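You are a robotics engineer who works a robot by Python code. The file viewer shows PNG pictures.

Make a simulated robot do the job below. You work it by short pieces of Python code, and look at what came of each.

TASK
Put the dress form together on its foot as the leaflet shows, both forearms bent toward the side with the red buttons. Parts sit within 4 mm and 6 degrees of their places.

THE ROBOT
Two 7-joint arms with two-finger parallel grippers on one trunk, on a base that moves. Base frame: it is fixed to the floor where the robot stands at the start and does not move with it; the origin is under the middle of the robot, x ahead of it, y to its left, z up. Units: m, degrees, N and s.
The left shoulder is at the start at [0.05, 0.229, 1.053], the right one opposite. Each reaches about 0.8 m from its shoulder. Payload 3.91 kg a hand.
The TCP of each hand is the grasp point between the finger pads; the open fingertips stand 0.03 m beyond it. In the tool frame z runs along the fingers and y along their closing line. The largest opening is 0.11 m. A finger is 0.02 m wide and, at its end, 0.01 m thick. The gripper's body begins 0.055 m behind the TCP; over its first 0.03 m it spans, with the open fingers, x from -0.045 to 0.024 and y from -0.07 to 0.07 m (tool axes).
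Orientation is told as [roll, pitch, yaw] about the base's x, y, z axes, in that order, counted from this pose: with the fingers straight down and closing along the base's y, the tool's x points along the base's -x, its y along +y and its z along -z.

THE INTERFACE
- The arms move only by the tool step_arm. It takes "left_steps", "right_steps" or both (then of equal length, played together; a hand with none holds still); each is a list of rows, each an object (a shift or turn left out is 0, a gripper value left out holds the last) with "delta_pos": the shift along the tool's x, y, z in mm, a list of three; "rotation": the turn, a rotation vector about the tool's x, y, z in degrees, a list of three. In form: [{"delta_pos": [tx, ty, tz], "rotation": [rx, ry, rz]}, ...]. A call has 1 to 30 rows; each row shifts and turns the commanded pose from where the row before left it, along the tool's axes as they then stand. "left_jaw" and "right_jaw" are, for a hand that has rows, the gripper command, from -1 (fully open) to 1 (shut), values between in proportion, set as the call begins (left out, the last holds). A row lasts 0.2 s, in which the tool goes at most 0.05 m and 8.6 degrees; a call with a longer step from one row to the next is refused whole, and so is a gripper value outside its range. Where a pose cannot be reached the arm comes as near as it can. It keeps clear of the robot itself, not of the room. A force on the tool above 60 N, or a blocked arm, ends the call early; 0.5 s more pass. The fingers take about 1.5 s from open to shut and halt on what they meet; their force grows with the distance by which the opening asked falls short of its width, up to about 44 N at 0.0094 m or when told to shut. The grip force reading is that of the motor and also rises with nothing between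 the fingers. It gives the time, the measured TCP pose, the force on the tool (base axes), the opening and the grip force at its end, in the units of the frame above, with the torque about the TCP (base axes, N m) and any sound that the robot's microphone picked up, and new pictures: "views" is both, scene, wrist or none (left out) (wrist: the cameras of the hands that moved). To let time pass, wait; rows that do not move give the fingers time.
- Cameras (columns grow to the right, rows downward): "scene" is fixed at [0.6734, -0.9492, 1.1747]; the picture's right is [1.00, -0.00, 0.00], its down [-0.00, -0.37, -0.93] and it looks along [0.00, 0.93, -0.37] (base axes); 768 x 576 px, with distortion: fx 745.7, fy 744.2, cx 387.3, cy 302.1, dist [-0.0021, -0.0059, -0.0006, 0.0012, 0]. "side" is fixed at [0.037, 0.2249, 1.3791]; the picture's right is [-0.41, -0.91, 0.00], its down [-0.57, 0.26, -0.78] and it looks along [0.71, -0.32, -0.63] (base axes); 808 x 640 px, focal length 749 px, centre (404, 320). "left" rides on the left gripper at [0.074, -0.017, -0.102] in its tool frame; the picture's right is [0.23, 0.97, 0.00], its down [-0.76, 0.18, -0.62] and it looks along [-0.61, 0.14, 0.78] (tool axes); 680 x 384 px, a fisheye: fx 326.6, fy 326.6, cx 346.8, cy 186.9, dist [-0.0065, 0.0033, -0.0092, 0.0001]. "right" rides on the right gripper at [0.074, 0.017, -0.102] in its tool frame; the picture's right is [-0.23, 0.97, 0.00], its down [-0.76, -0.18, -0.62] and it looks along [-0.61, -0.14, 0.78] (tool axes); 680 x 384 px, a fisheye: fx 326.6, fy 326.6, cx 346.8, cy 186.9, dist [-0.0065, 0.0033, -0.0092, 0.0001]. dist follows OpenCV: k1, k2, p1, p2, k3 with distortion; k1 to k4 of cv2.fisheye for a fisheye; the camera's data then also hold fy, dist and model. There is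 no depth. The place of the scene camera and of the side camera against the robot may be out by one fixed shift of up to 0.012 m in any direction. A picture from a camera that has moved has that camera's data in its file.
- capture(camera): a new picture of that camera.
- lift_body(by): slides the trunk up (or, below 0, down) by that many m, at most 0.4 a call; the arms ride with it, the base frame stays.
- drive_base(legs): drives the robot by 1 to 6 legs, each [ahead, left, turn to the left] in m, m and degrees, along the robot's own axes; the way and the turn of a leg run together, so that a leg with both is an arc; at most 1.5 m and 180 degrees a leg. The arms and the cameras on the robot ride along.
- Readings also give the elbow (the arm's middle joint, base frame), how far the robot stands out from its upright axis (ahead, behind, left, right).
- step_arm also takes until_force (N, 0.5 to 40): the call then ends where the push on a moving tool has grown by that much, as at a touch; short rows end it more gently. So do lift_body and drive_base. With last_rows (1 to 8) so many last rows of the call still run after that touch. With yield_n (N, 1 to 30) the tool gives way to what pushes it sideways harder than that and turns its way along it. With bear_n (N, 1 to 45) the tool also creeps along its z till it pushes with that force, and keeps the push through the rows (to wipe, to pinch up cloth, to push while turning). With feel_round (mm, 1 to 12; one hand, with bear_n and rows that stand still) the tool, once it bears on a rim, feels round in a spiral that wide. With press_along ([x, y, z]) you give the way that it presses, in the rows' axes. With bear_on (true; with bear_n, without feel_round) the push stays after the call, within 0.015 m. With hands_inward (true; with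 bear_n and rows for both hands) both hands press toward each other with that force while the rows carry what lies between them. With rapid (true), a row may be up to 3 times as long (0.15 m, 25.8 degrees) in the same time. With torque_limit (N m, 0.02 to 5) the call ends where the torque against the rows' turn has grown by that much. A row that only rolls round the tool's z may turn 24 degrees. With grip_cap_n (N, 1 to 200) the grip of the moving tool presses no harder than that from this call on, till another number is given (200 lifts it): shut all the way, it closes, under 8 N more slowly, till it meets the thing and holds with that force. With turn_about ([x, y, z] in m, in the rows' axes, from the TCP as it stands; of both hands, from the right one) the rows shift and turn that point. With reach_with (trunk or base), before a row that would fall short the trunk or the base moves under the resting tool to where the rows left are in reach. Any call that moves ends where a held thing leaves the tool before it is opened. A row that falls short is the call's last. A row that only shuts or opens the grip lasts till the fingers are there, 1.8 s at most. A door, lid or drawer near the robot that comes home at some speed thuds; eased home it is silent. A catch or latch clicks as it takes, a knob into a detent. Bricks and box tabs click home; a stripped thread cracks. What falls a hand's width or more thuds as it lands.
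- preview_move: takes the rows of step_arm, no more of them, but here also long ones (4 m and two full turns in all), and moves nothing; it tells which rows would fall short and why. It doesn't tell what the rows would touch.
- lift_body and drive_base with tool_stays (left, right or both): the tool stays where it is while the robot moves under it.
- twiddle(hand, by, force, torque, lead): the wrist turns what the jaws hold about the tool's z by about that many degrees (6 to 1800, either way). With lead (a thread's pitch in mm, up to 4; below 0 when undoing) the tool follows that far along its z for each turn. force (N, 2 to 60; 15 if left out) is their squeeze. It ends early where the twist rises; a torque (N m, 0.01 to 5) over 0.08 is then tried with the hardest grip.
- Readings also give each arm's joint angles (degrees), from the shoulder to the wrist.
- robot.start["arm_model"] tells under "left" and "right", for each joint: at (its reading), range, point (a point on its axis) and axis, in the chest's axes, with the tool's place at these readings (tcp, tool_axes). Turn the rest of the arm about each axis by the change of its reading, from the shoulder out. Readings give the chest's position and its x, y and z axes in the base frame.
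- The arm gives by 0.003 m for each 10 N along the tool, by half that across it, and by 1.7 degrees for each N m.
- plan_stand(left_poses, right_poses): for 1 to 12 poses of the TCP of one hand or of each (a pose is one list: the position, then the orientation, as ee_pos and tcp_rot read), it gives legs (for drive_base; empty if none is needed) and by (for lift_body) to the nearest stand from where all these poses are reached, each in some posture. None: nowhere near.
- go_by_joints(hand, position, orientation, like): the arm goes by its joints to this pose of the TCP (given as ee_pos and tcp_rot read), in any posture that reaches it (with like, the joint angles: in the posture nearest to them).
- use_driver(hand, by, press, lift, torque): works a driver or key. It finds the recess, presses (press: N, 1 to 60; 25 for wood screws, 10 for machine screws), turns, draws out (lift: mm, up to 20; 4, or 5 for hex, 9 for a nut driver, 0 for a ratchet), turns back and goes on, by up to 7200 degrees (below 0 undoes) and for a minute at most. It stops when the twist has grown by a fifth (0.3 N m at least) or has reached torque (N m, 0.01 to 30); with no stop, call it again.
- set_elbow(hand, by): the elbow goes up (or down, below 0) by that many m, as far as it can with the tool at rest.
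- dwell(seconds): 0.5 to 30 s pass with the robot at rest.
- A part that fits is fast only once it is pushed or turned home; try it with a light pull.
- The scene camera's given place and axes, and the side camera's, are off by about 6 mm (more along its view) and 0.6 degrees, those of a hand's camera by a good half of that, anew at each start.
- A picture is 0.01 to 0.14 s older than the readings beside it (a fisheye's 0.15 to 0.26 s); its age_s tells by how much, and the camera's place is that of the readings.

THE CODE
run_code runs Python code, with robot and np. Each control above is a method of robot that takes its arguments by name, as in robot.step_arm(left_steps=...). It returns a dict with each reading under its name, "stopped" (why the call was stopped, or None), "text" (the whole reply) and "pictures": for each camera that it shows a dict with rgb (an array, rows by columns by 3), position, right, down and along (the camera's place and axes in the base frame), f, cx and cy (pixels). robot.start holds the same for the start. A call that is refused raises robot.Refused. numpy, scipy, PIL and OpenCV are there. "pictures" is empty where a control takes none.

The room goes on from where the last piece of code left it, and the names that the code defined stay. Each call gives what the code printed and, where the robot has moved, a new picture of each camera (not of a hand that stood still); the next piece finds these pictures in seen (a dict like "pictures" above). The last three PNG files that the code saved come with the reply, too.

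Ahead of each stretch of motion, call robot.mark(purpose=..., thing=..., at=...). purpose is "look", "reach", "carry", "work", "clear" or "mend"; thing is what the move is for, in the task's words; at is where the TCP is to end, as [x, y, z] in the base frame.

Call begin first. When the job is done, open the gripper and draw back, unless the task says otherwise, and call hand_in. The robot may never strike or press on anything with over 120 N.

Request:
begin()

```text
The code runs in /workdir/runs/start0.
time: 0.0
left_ee_pos: [0.5251, 0.1185, 1.0539]
left_tcp_rot: [0.0, 0.0, 0.1]
left_contact_force: [-0.5, -1.5, 0.1]
left_torque: [0.01, -0.02, -0.01]
left_width: 0.11
left_finger_force: 0.1
left_joint angles: [102.4, 20.6, -73.4, 69.3, -86.0, 113.6, -128.7]
left_elbow: [0.3353, 0.3183, 1.1242]
right_ee_pos: [0.3631, -0.2044, 1.023]
right_tcp_rot: [0.0, 0.1, 0.0]
right_contact_force: [-0.2, 0.0, -0.7]
right_torque: [0.0, 0.01, 0.0]
right_width: 0.1102
right_finger_force: 0.2
right_joint angles: [95.0, 50.0, -63.3, 117.2, -71.9, 115.2, -108.0]
right_elbow: [0.2603, -0.4526, 1.0805]
trunk travel left (down, up): [-0.273, 0.23]
robot x, y, heading: [-0.0027, -0.0014, 0.0]
stands out: [0.574, 0.295, 0.391, 0.523]
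chest position: [-0.0004, -0.0004, 1.0531]
chest axes: [[1.0, 0.0, 0.0], [0.0, 1.0, 0.0], [0.0, 0.0, 1.0]]
at 0 s; pictures: scene, right, left, side
```

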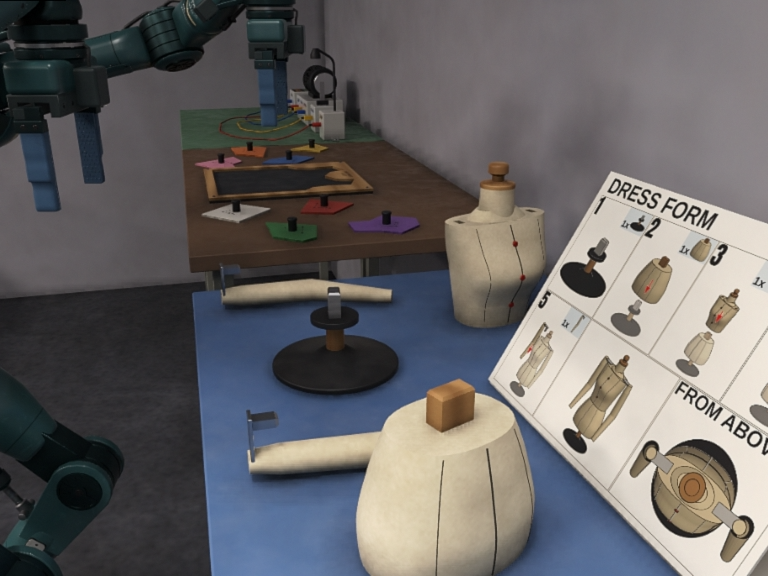

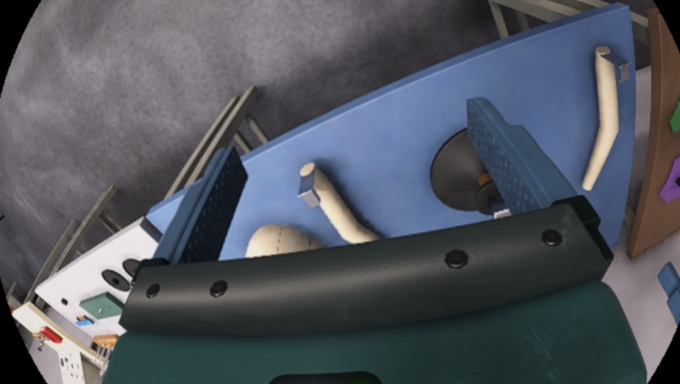

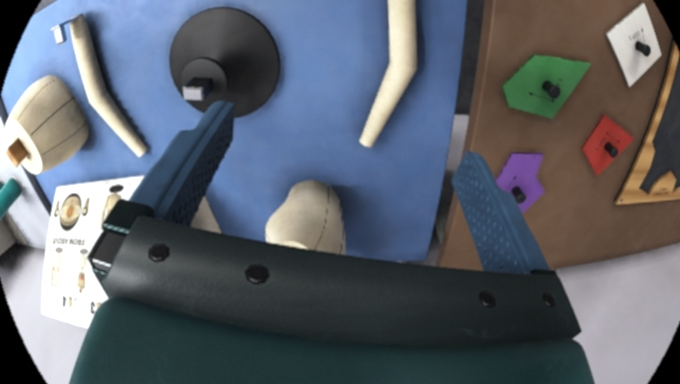

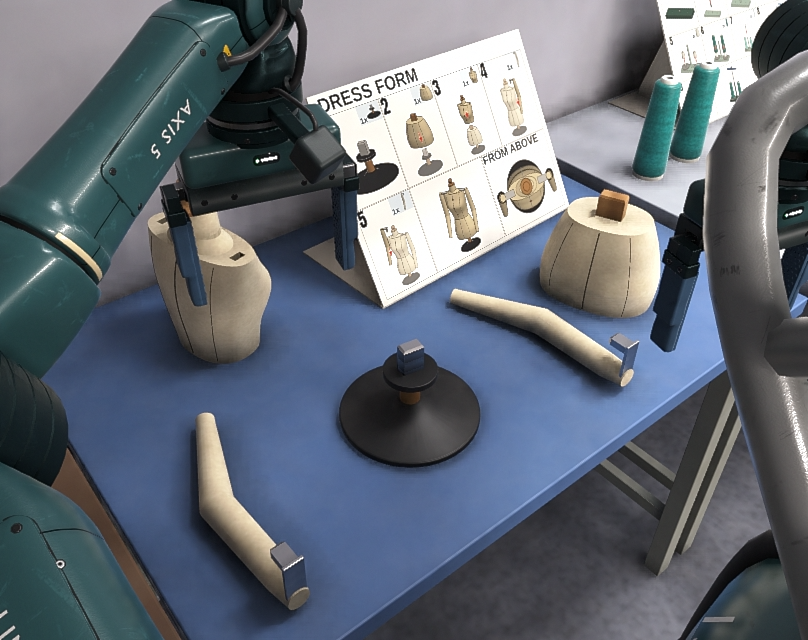

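```python
import cv2, json
from PIL import Image
print(robot.start.keys())
P0=robot.start['pictures']
for k,v in P0.items():
    print(k,{a:(b if a!='rgb' else b.shape) for a,b in v.items()})
def crop(img,x0,y0,x1,y1,s,name):
    im=cv2.resize(np.ascontiguousarray(img[y0:y1,x0:x1]),None,fx=s,fy=s,interpolation=cv2.INTER_CUBIC)
    Image.fromarray(im).save(name)
crop(P0['scene']['rgb'],480,160,768,576,3,'a.png')
crop(P0['side']['rgb'],300,20,580,310,4,'b.png')
print(robot.start['arm_model'])
```

```text
dict_keys(['stopped', 'text', 'time', 'left_ee_pos', 'left_tcp_rot', 'left_contact_force', 'left_torque', 'left_width', 'left_finger_force', 'left_joint angles', 'left_elbow', 'right_ee_pos', 'right_tcp_rot', 'right_contact_force', 'right_torque', 'right_width', 'right_finger_force', 'right_joint angles', 'right_elbow', 'trunk travel left (down, up)', 'robot x, y, heading', 'stands out', 'chest position', 'chest axes', 'pictures', 'arm_model'])
scene {'position': array([ 0.6734, -0.9492,  1.1747]), 'right': array([ 1.    , -0.0041,  0.    ]), 'down': array([-0.0015, -0.3668, -0.9303]), 'along': array([ 0.0038,  0.9303, -0.3668]), 'f': 745.7, 'cx': 387.3, 'cy': 302.1, 'fy': 744.2, 'dist': array([-0.0021, -0.0059, -0.0006,  0.0012,  0.    ]), 'model': 'radial', 'age_s': 0.113, 'rgb': (576, 768, 3)}
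right {'position': array([ 0.2892, -0.1896,  1.1235]), 'right': array([0.2282, 0.9736, 0.0011]), 'down': array([ 0.7614, -0.1792,  0.623 ]), 'along': array([ 0.6067, -0.1414, -0.7822]), 'f': 326.6, 'cx': 346.8, 'cy': 186.9, 'fy': 326.6, 'dist': array([-0.0065,  0.0033, -0.0092,  0.0001]), 'model': 'fisheye', 'age_s': 0.22, 'rgb': (384, 680, 3)}
left {'position': array([0.4533, 0.1009, 1.1541]), 'right': array([-2.266e-01,  9.741e-01, -2.000e-04]), 'down': array([0.7617, 0.1773, 0.6232]), 'along': array([ 0.607 ,  0.1411, -0.7821]), 'f': 326.6, 'cx': 346.8, 'cy': 186.9, 'fy': 326.6, 'dist': array([-0.0065,  0.0033, -0.0092,  0.0001]), 'model': 'fisheye', 'age_s': 0.258, 'rgb': (384, 680, 3)}
side {'position': array([0.037 , 0.2249, 1.3791]), 'right': array([-0.4115, -0.9114,  0.    ]), 'down': array([-0.5745,  0.2594, -0.7763]), 'along': array([ 0.7075, -0.3194, -0.6304]), 'f': 748.9, 'cx': 404.0, 'cy': 320.0, 'age_s': 0.101, 'rgb': (640, 808, 3)}
{'left': {'at': [102.4, 20.57, -73.36, 69.28, -86.02, 113.6, -128.74], 'range': [[-66.0, 170.0], [-23.0, 147.0], [-147.0, 147.0], [2.0, 144.0], [-164.0, 164.0], [-115.0, 115.0], [-172.0, 172.0]], 'point': [[0.05, 0.1646, 0.0], [0.05, 0.229, 0.0], [0.135, 0.2617, 0.0187], [0.3388, 0.32, 0.0694], [0.4091, 0.2643, 0.1091], [0.5261, 0.1185, 0.1907], [0.5261, 0.1185, 0.1357]], 'axis': [[0.0, -1.0, 0.0], [-0.2147, 0.0, 0.9767], [-0.9144, -0.3514, -0.201], [0.304, -0.268, -0.9142], [-0.5735, 0.7148, -0.4003], [0.78, 0.6258, 0.0], [0.0, -0.0001, 1.0]], 'slides': [False, False, False, False, False, False, False], 'tcp': [0.5261, 0.1185, 0.0007], 'tool_axes': [[-1.0, 0.0, 0.0], [0.0, 1.0, 0.0001], [0.0, 0.0001, -1.0]]}, 'right': {'at': [94.99, 50.0, -63.33, 117.17, -71.91, 115.16, -107.98], 'range': [[-66.0, 170.0], [-23.0, 147.0], [-147.0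, 147.0], [2.0, 144.0], [-164.0, 164.0], [-115.0, 115.0], [-172.0, 172.0]], 'point': [[0.05, -0.1646, 0.0], [0.05, -0.229, 0.0], [0.1096, -0.3002, 0.0052], [0.2614, -0.455, 0.0274], [0.3055, -0.3807, 0.0739], [0.3625, -0.2051, 0.1606], [0.3625, -0.2051, 0.1056]], 'axis': [[0.0, -1.0, 0.0], [0.0869, 0.0, -0.9962], [0.6403, -0.7661, 0.0559], [-0.4202, -0.2885, 0.8604], [0.2796, 0.8608, 0.4252], [-0.9511, 0.3089, 0.0], [0.0, 0.0, -1.0]], 'slides': [False, False, False, False, False, False, False], 'tcp': [0.3625, -0.2051, -0.0294], 'tool_axes': [[-1.0, 0.0003, 0.0], [0.0003, 1.0, 0.0], [0.0, 0.0, -1.0]]}}
at 0 s; pictures: a.png, b.png
```

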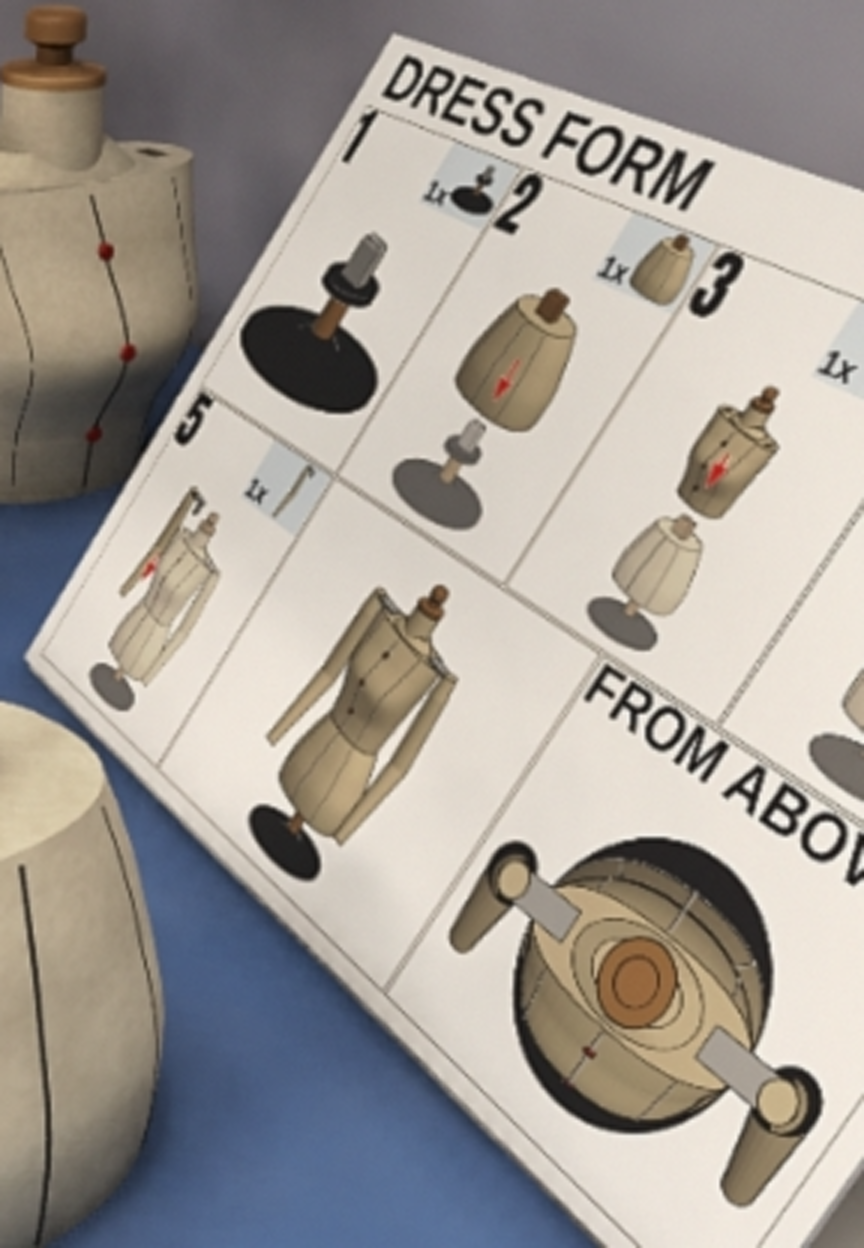

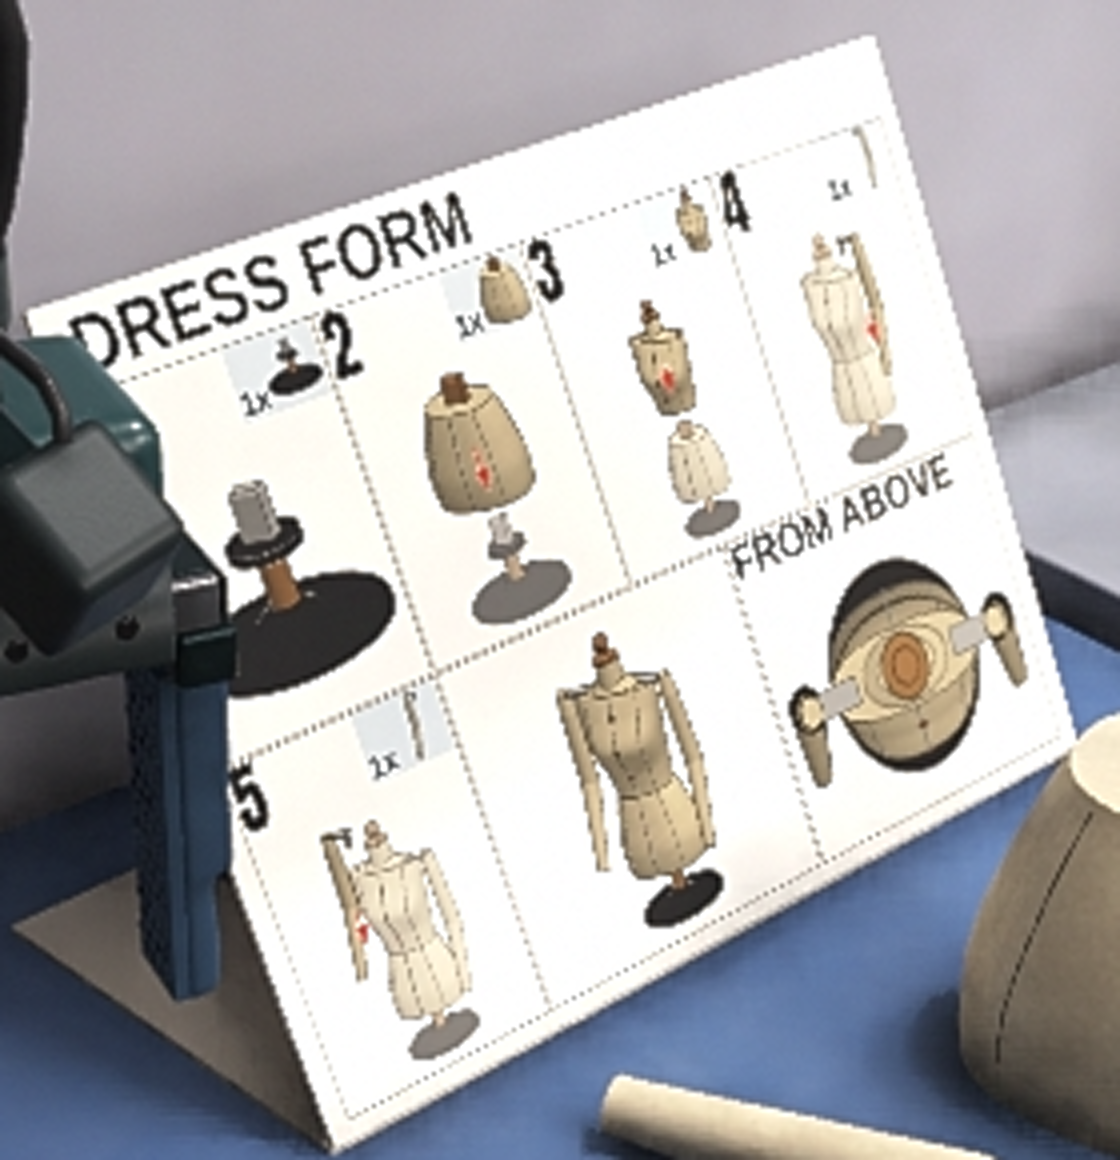

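```python
def cropg(img,x0,y0,x1,y1,s,name,step=10,marks=None,ret=False):
    im=cv2.resize(np.ascontiguousarray(img[y0:y1,x0:x1]),None,fx=s,fy=s,interpolation=cv2.INTER_CUBIC)
    im=np.ascontiguousarray(im)
    H,W=im.shape[:2]
    for x in range((x0//step+1)*step,x1,step):
        X=int((x-x0+0.5)*s); cv2.line(im,(X,0),(X,8),(255,255,0),1); cv2.line(im,(X,H-8),(X,H),(255,255,0),1)
        if x%(2*step)==0: cv2.putText(im,str(x),(X-12,20),0,0.4,(255,255,0),1)
    for y in range((y0//step+1)*step,y1,step):
        Y=int((y-y0+0.5)*s); cv2.line(im,(0,Y),(8,Y),(255,255,0),1); cv2.line(im,(W-8,Y),(W,Y),(255,255,0),1)
        if y%(2*step)==0: cv2.putText(im,str(y),(10,Y+4),0,0.4,(255,255,0),1)
    if marks is not None:
        for m in marks:
            X=int(round((m[0]-x0+0.5)*s-0.5));Y=int(round((m[1]-y0+0.5)*s-0.5))
            cv2.circle(im,(X,Y),2,(255,0,0) if len(m)<3 else m[2],-1)
    if ret: return im
    Image.fromarray(im).save(name)
cropg(P0['scene']['rgb'],200,250,410,400,6,'a.png')
cropg(P0['side']['rgb'],320,320,500,480,6,'b.png')
cropg(P0['left']['rgb'],160,0,300,130,7,'c.png')
```

```text
at 0 s; pictures: a.png, b.png, c.png
```

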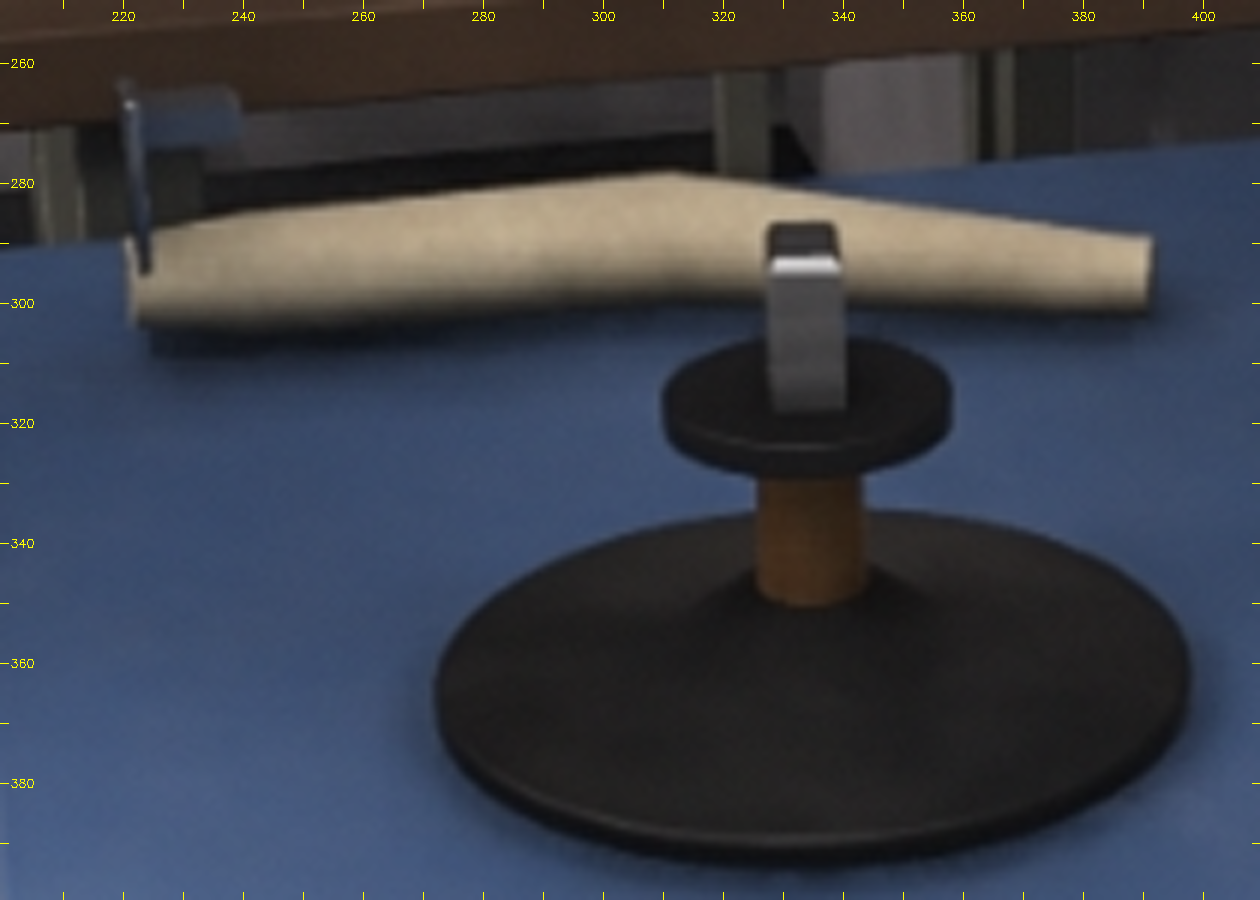

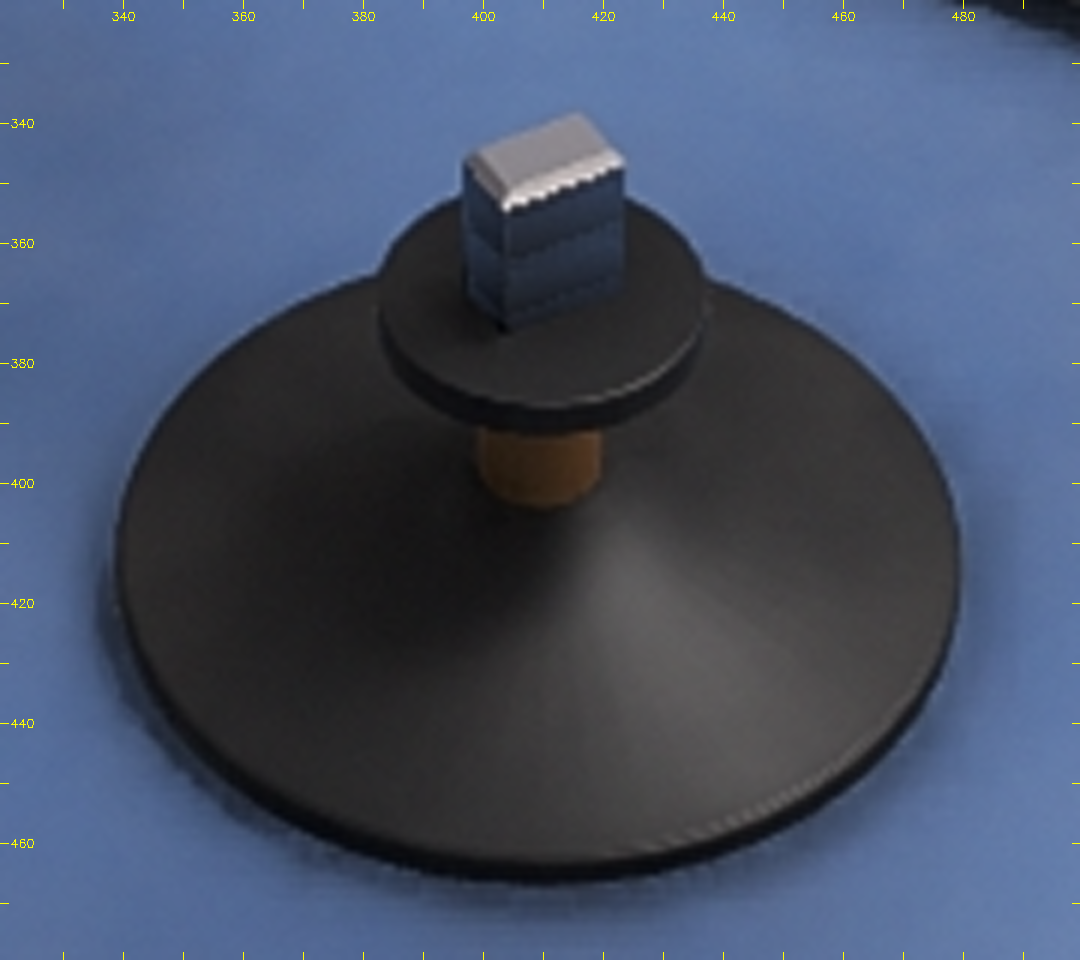

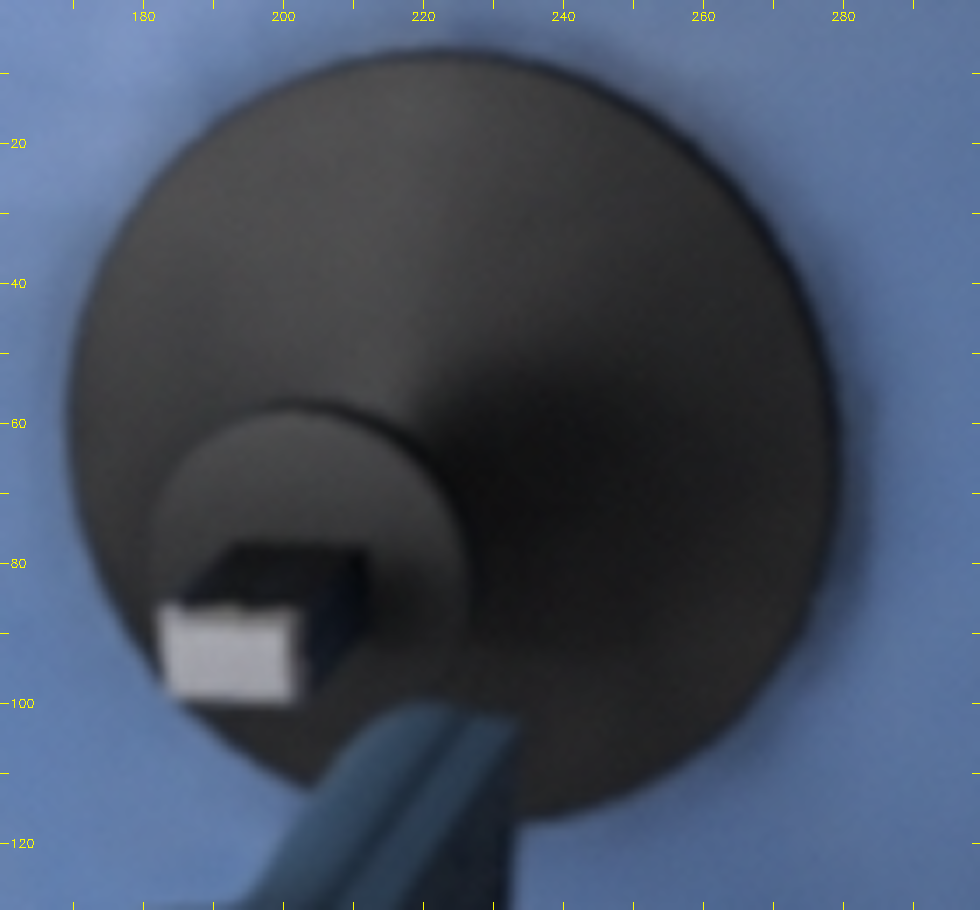

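```python
cropg(P0['scene']['rgb'],230,360,550,576,4,'a.png')
cropg(P0['side']['rgb'],440,170,680,400,5,'b.png')
cropg(P0['side']['rgb'],130,180,330,620,3,'c.png')
```

```text
at 0 s; pictures: a.png, b.png, c.png
```

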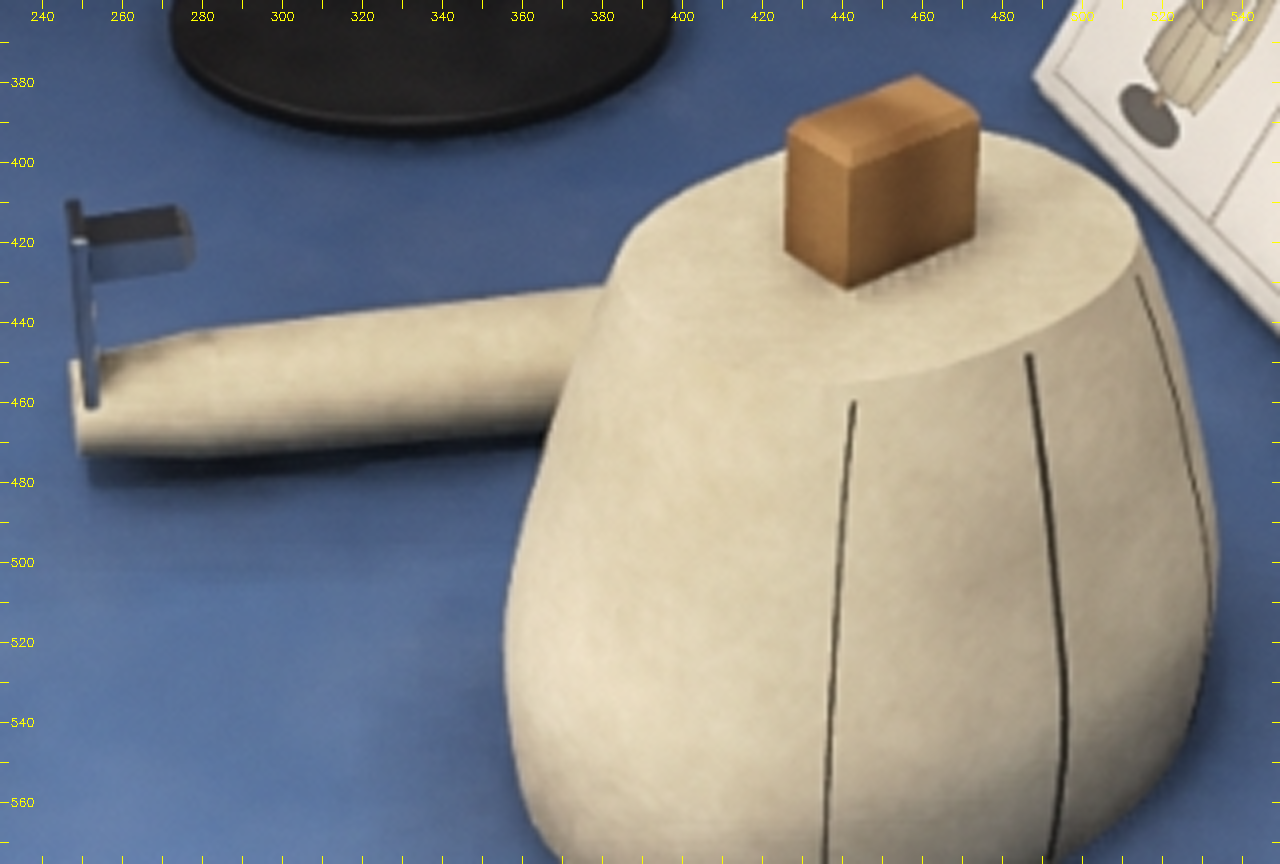

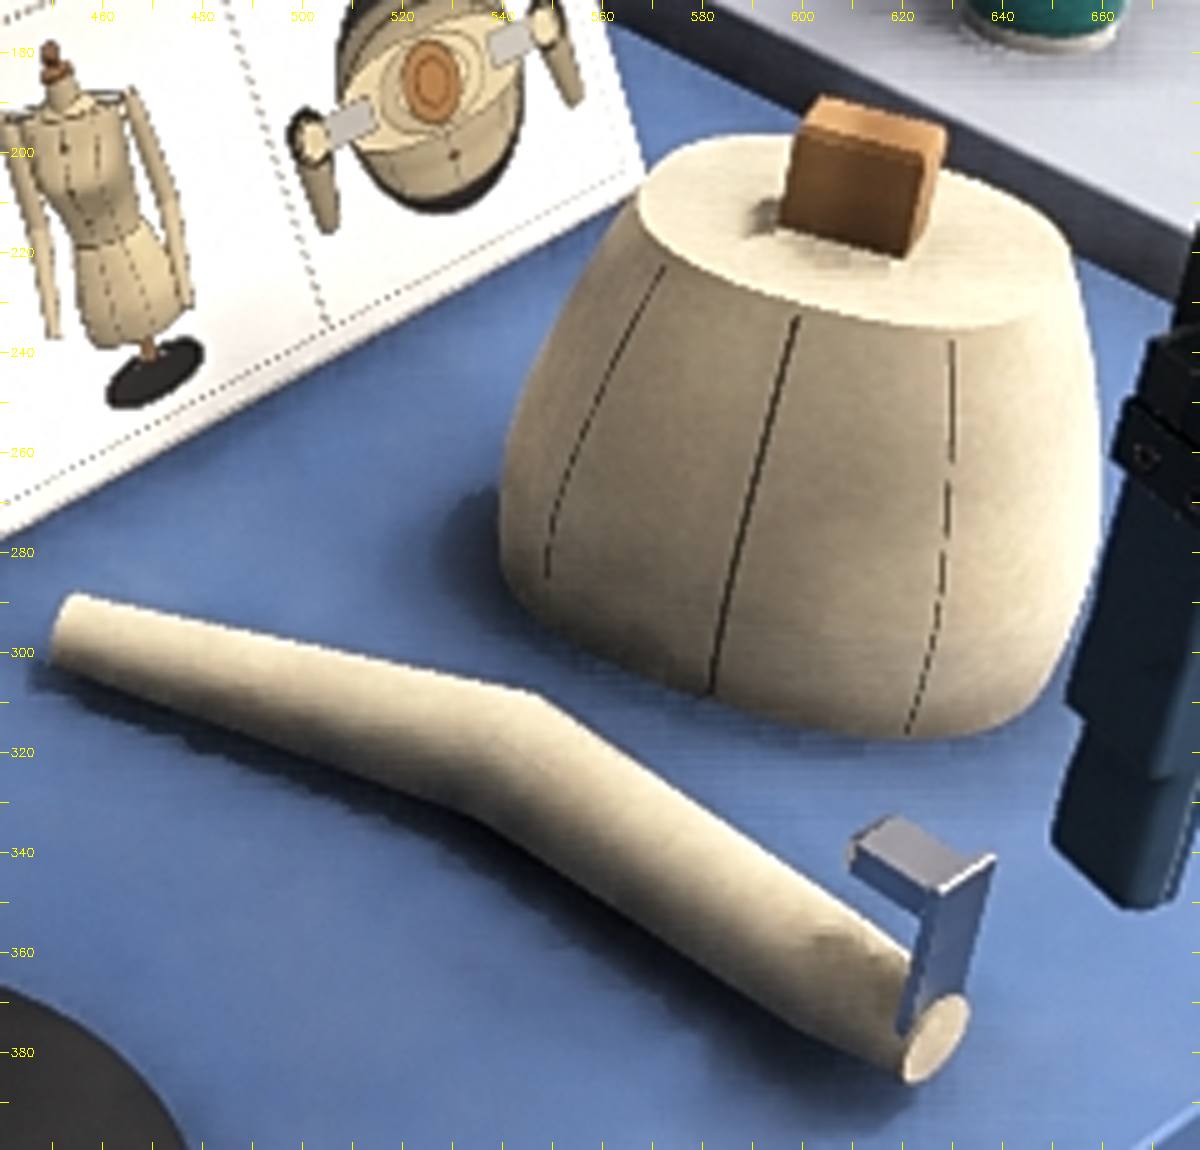

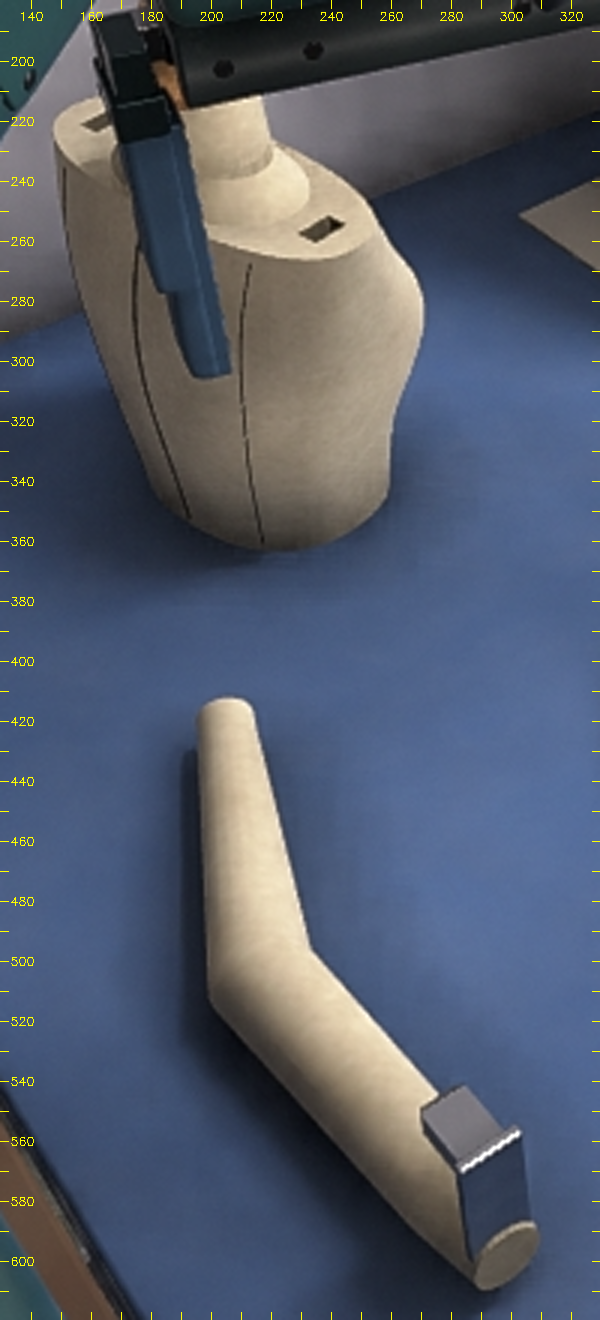

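```python
from scipy.spatial.transform import Rotation as Rot
from scipy.optimize import least_squares
np.set_printoptions(precision=4,suppress=True,linewidth=160)
def camR(c):
    R=np.array([c['right'],c['down'],c['along']],float)
    u,s,vt=np.linalg.svd(R); return u@vt
def Kof(c): return np.array([[c['f'],0,c['cx']],[0,c.get('fy',c['f']),c['cy']],[0,0,1.]])
def proj(c,X):
    X=np.atleast_2d(np.array(X,float)); Xc=(X-np.array(c['position']))@camR(c).T
    K=Kof(c)
    if c.get('model')=='fisheye':
        r=np.hypot(Xc[:,0],Xc[:,1]); th=np.arctan2(r,Xc[:,2]); k=c['dist']
        td=th*(1+k[0]*th**2+k[1]*th**4+k[2]*th**6+k[3]*th**8)
        s=td/np.maximum(r,1e-12)
        return np.c_[K[0,0]*Xc[:,0]*s+K[0,2],K[1,1]*Xc[:,1]*s+K[1,2]]
    d=np.array(c.get('dist',np.zeros(5)),float)
    p,_=cv2.projectPoints(Xc.reshape(-1,1,3),np.zeros(3),np.zeros(3),K,d)
    return p.reshape(-1,2)
def ray(c,uv):
    K=Kof(c); uv=np.array(uv,float)
    if c.get('model')=='fisheye':
        x=(uv[0]-K[0,2])/K[0,0]; y=(uv[1]-K[1,2])/K[1,1]; td=np.hypot(x,y); k=c['dist']; th=td
        for i in range(20):
            th=td/(1+k[0]*th**2+k[1]*th**4+k[2]*th**6+k[3]*th**8)
        d=np.array([np.sin(th)*x/max(td,1e-12),np.sin(th)*y/max(td,1e-12),np.cos(th)])
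    else:
        p=cv2.undistortPoints(uv.reshape(1,1,2),K,np.array(c.get('dist',np.zeros(5)),float)).ravel()
        d=np.array([p[0],p[1],1.])
    d=camR(c).T@d
    return np.array(c['position'],float),d/np.linalg.norm(d)
def onz(c,uv,z):
    o,d=ray(c,uv); return o+d*(z-o[2])/d[2]
def tri(obs):
    A=np.zeros((3,3));b=np.zeros(3)
    for c,uv in obs:
        o,d=ray(c,uv); M=np.eye(3)-np.outer(d,d); A+=M; b+=M@o
    X=np.linalg.solve(A,b)
    r=least_squares(lambda X:np.concatenate([proj(c,X)[0]-np.array(uv) for c,uv in obs]),X)
    return r.x,r.fun
cropg(P0['left']['rgb'],0,0,170,190,6,'a.png')
cropg(P0['left']['rgb'],250,0,480,280,4,'b.png')
a=cropg(P0['right']['rgb'],240,140,390,270,5,'c.png',ret=True)
b=cropg(P0['right']['rgb'],560,0,660,200,5,'c.png',ret=True)
im=np.zeros((1000,1250,3),np.uint8); im[:650,:750]=a; im[:,750:]=b
Image.fromarray(im).save('c.png')
```

```text
at 0 s; pictures: a.png, b.png, c.png
```

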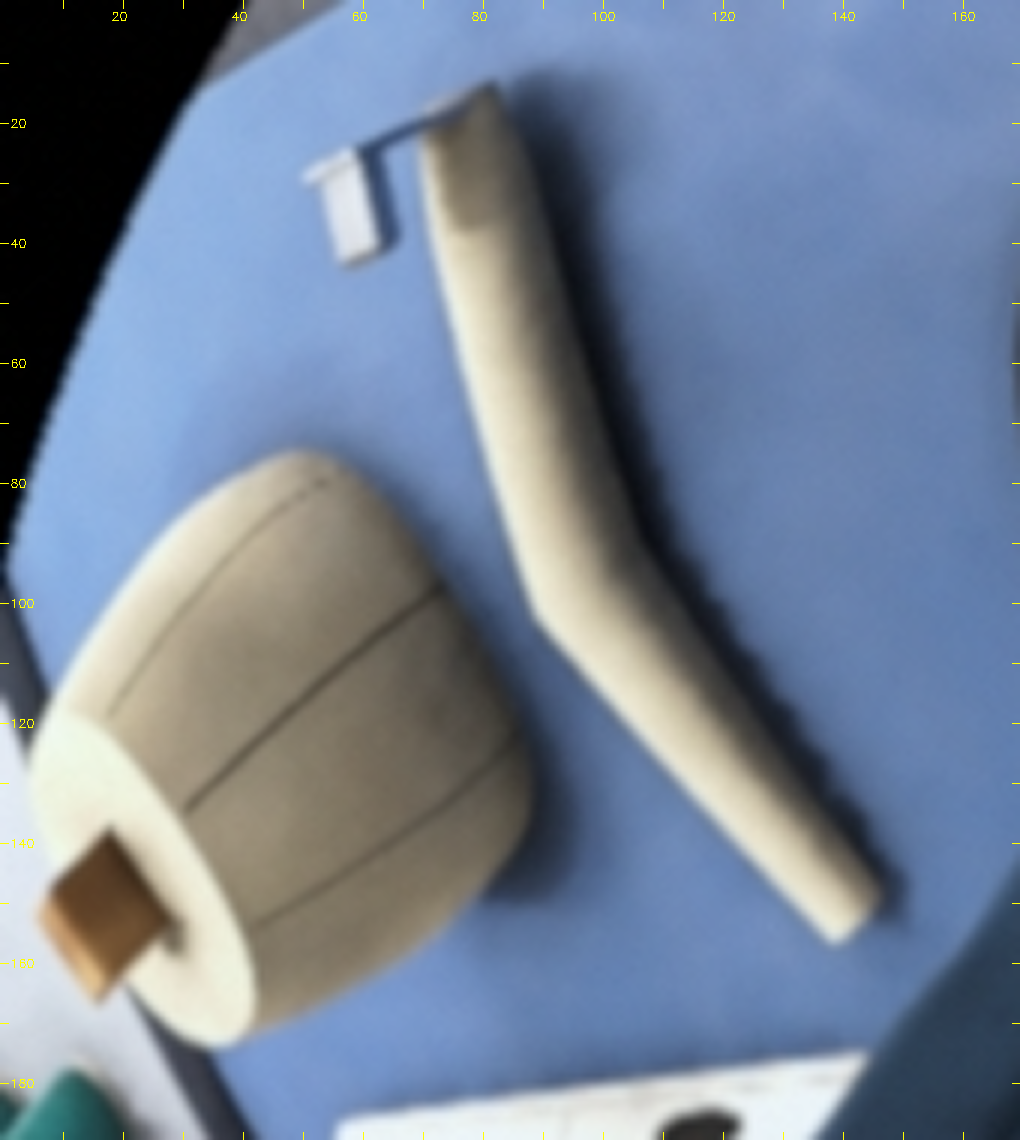

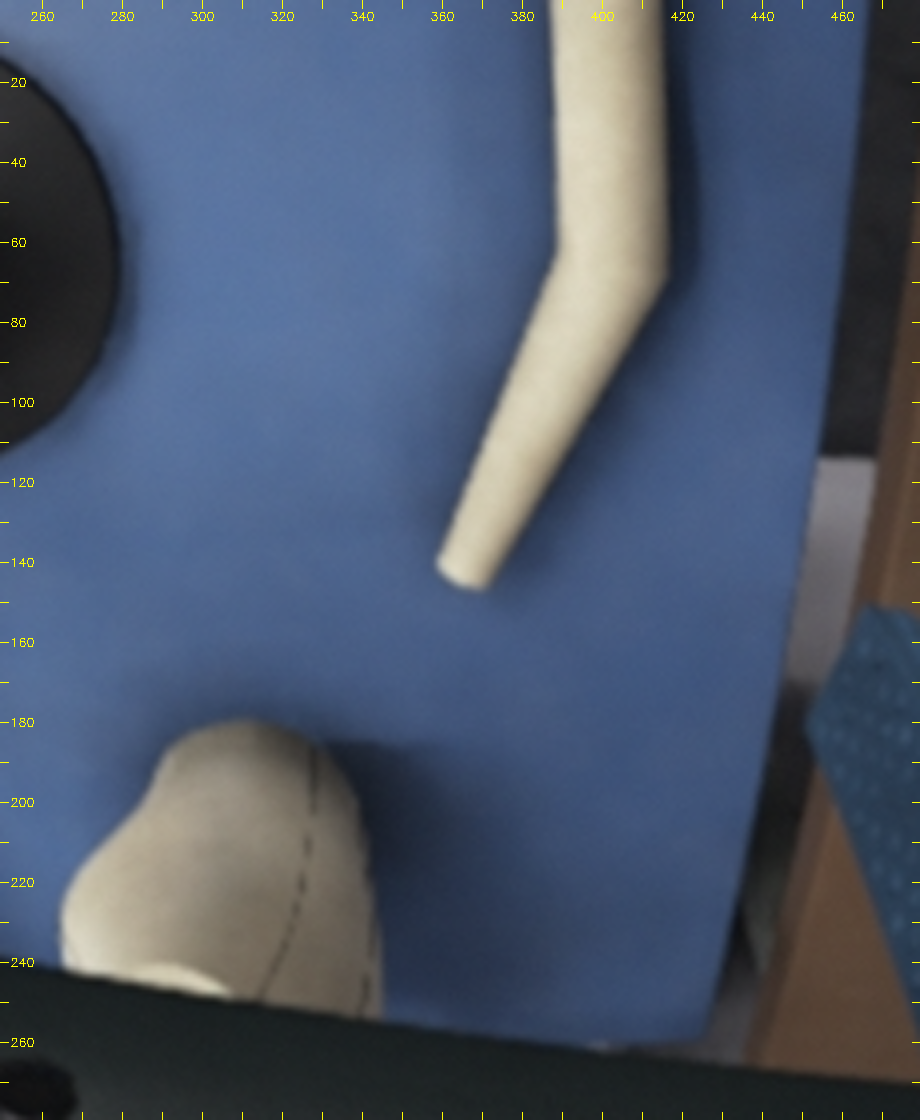

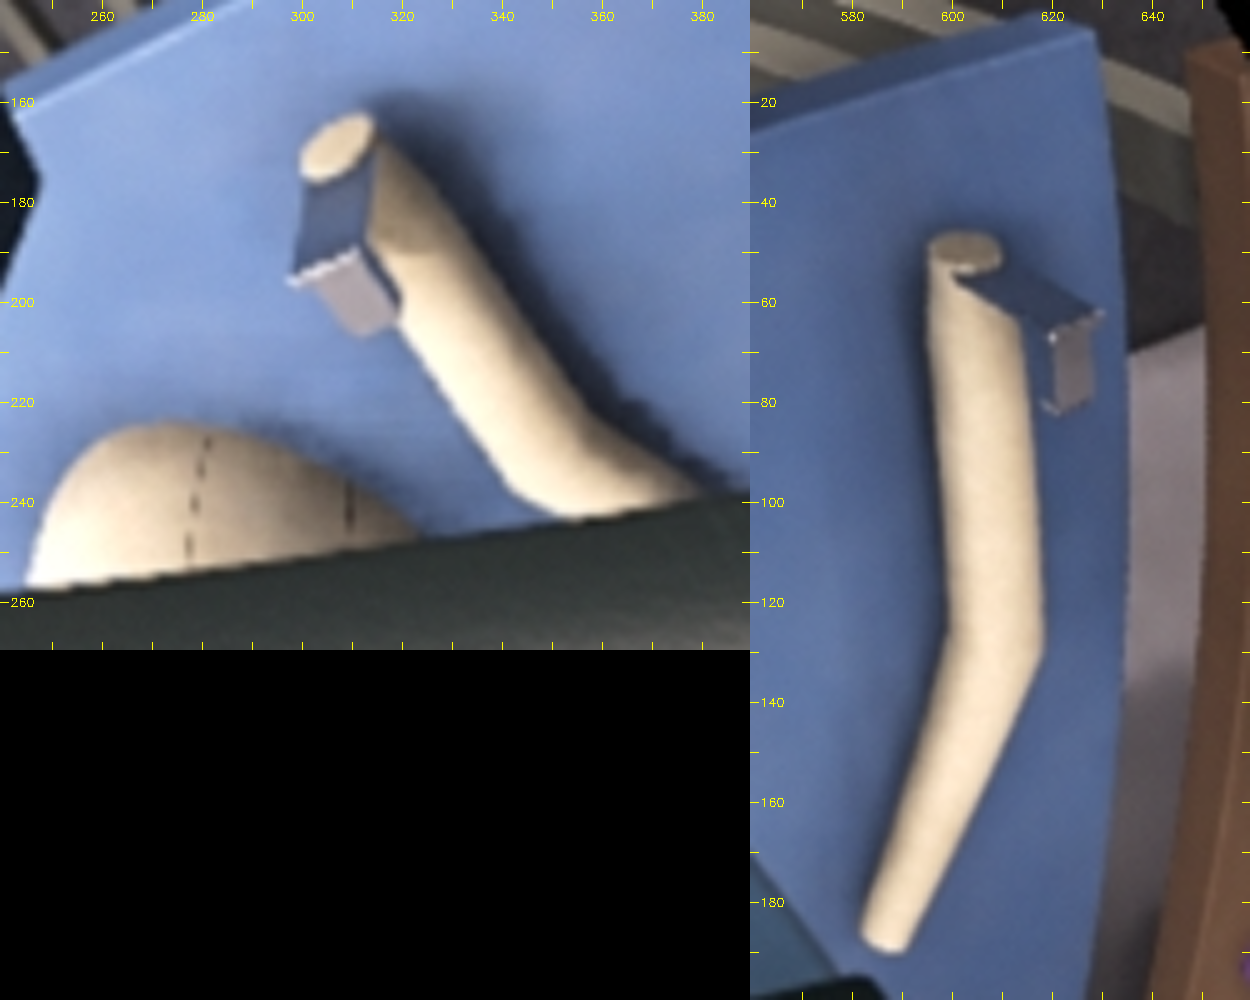

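```python
S,D,L,Rr=P0['scene'],P0['side'],P0['left'],P0['right']
pts={
'foot_top':[(S,(333.2,289.3)),(D,(410.3,345.2)),(L,(191.7,93.6))],
'hip_top':[(S,(450.3,387.8)),(D,(614.3,193.7)),(L,(11,157))],
'A_sh':[(S,(248,461.3)),(D,(626.7,377.2)),(Rr,(307,169.2)),(L,(76,16))],
'A_hook1':[(S,(247.3,409.7)),(D,(627.3,348)),(Rr,(311,189.7)),(L,(58,24))],
'A_hook2':[(S,(249,419.7)),(D,(638.2,341.2)),(Rr,(297.7,196)),(L,(50.2,29.5))],
'A_tip':[(D,(452,295.5)),(L,(142.5,153))],
'B_sh':[(S,(220.8,296)),(D,(298.2,598.2)),(Rr,(602.5,50))],
'B_hook1':[(S,(220.3,263)),(D,(283,569)),(Rr,(629.5,62.3))],
'B_hook2':[(S,(221.2,266.8)),(D,(302,557)),(Rr,(620,66.8))],
'B_tip':[(S,(391.3,295)),(D,(204.7,420)),(Rr,(586.3,186.5)),(L,(365,143))],
'leaf':[(S,(488.3,378.5)),(D,(383,306.5))],
'tcorner':[(S,(192.3,292)),(Rr,(627.7,6.5))],
}
for k,v in pts.items():
    X,r=tri(v); print(k,X,r.round(1))
cropg(S['rgb'],430,150,570,340,6,'a.png')
cropg(S['rgb'],0,0,320,230,4,'b.png')
a=cropg(D['rgb'],150,150,380,320,4,'c.png',ret=True)
b=cropg(D['rgb'],630,200,808,370,4,'c.png',ret=True)
Image.fromarray(np.hstack([a,b])).save('c.png')
```

```text
foot_top [ 0.6082 -0.0401  0.834 ] [ 1.1  0.2 -0.5 -1.6  0.3 -2.3]
hip_top [ 0.7285 -0.395   0.8786] [ 0.1  0.2 -0.9 -0.4 -1.1 -1. ]
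A_sh [ 0.5363 -0.3027  0.7451] [ 2.1  0.3  1.2 -1.6  1.7 -1.5 -1.2 -3. ]
A_hook1 [ 0.536  -0.2912  0.7977] [ 0.8  1.1  1.2 -2.   2.4 -0.3 -0.7 -2.3]
A_hook2 [ 0.5415 -0.3112  0.798 ] [ 1.3  1.   1.1 -2.6  2.4 -0.6 -0.8 -3.4]
A_tip [ 0.7916 -0.1919  0.7271] [ 0.2 -0.2  0.3 -0.1]
B_sh [0.4181 0.1585 0.7458] [ 3.4  1.7  1.3 -1.   3.8 -3.8]
B_hook1 [0.4189 0.1676 0.7979] [ 2.9  1.9  1.1 -1.   3.5 -3. ]
B_hook2 [0.4242 0.1484 0.7975] [ 3.   2.3  1.  -1.5  3.7 -3.7]
B_tip [0.6877 0.1853 0.7367] [ 1.9  1.8  1.7 -2.3  3.6 -2.1  1.5 -1. ]
leaf [ 0.807  -0.09    0.7291] [-0.2  0.3 -0.2 -0.3]
tcorner [0.3552 0.2121 0.737 ] [ 1.  -0.9 -0.7 -0.9]
at 0 s; pictures: a.png, b.png, c.png
```

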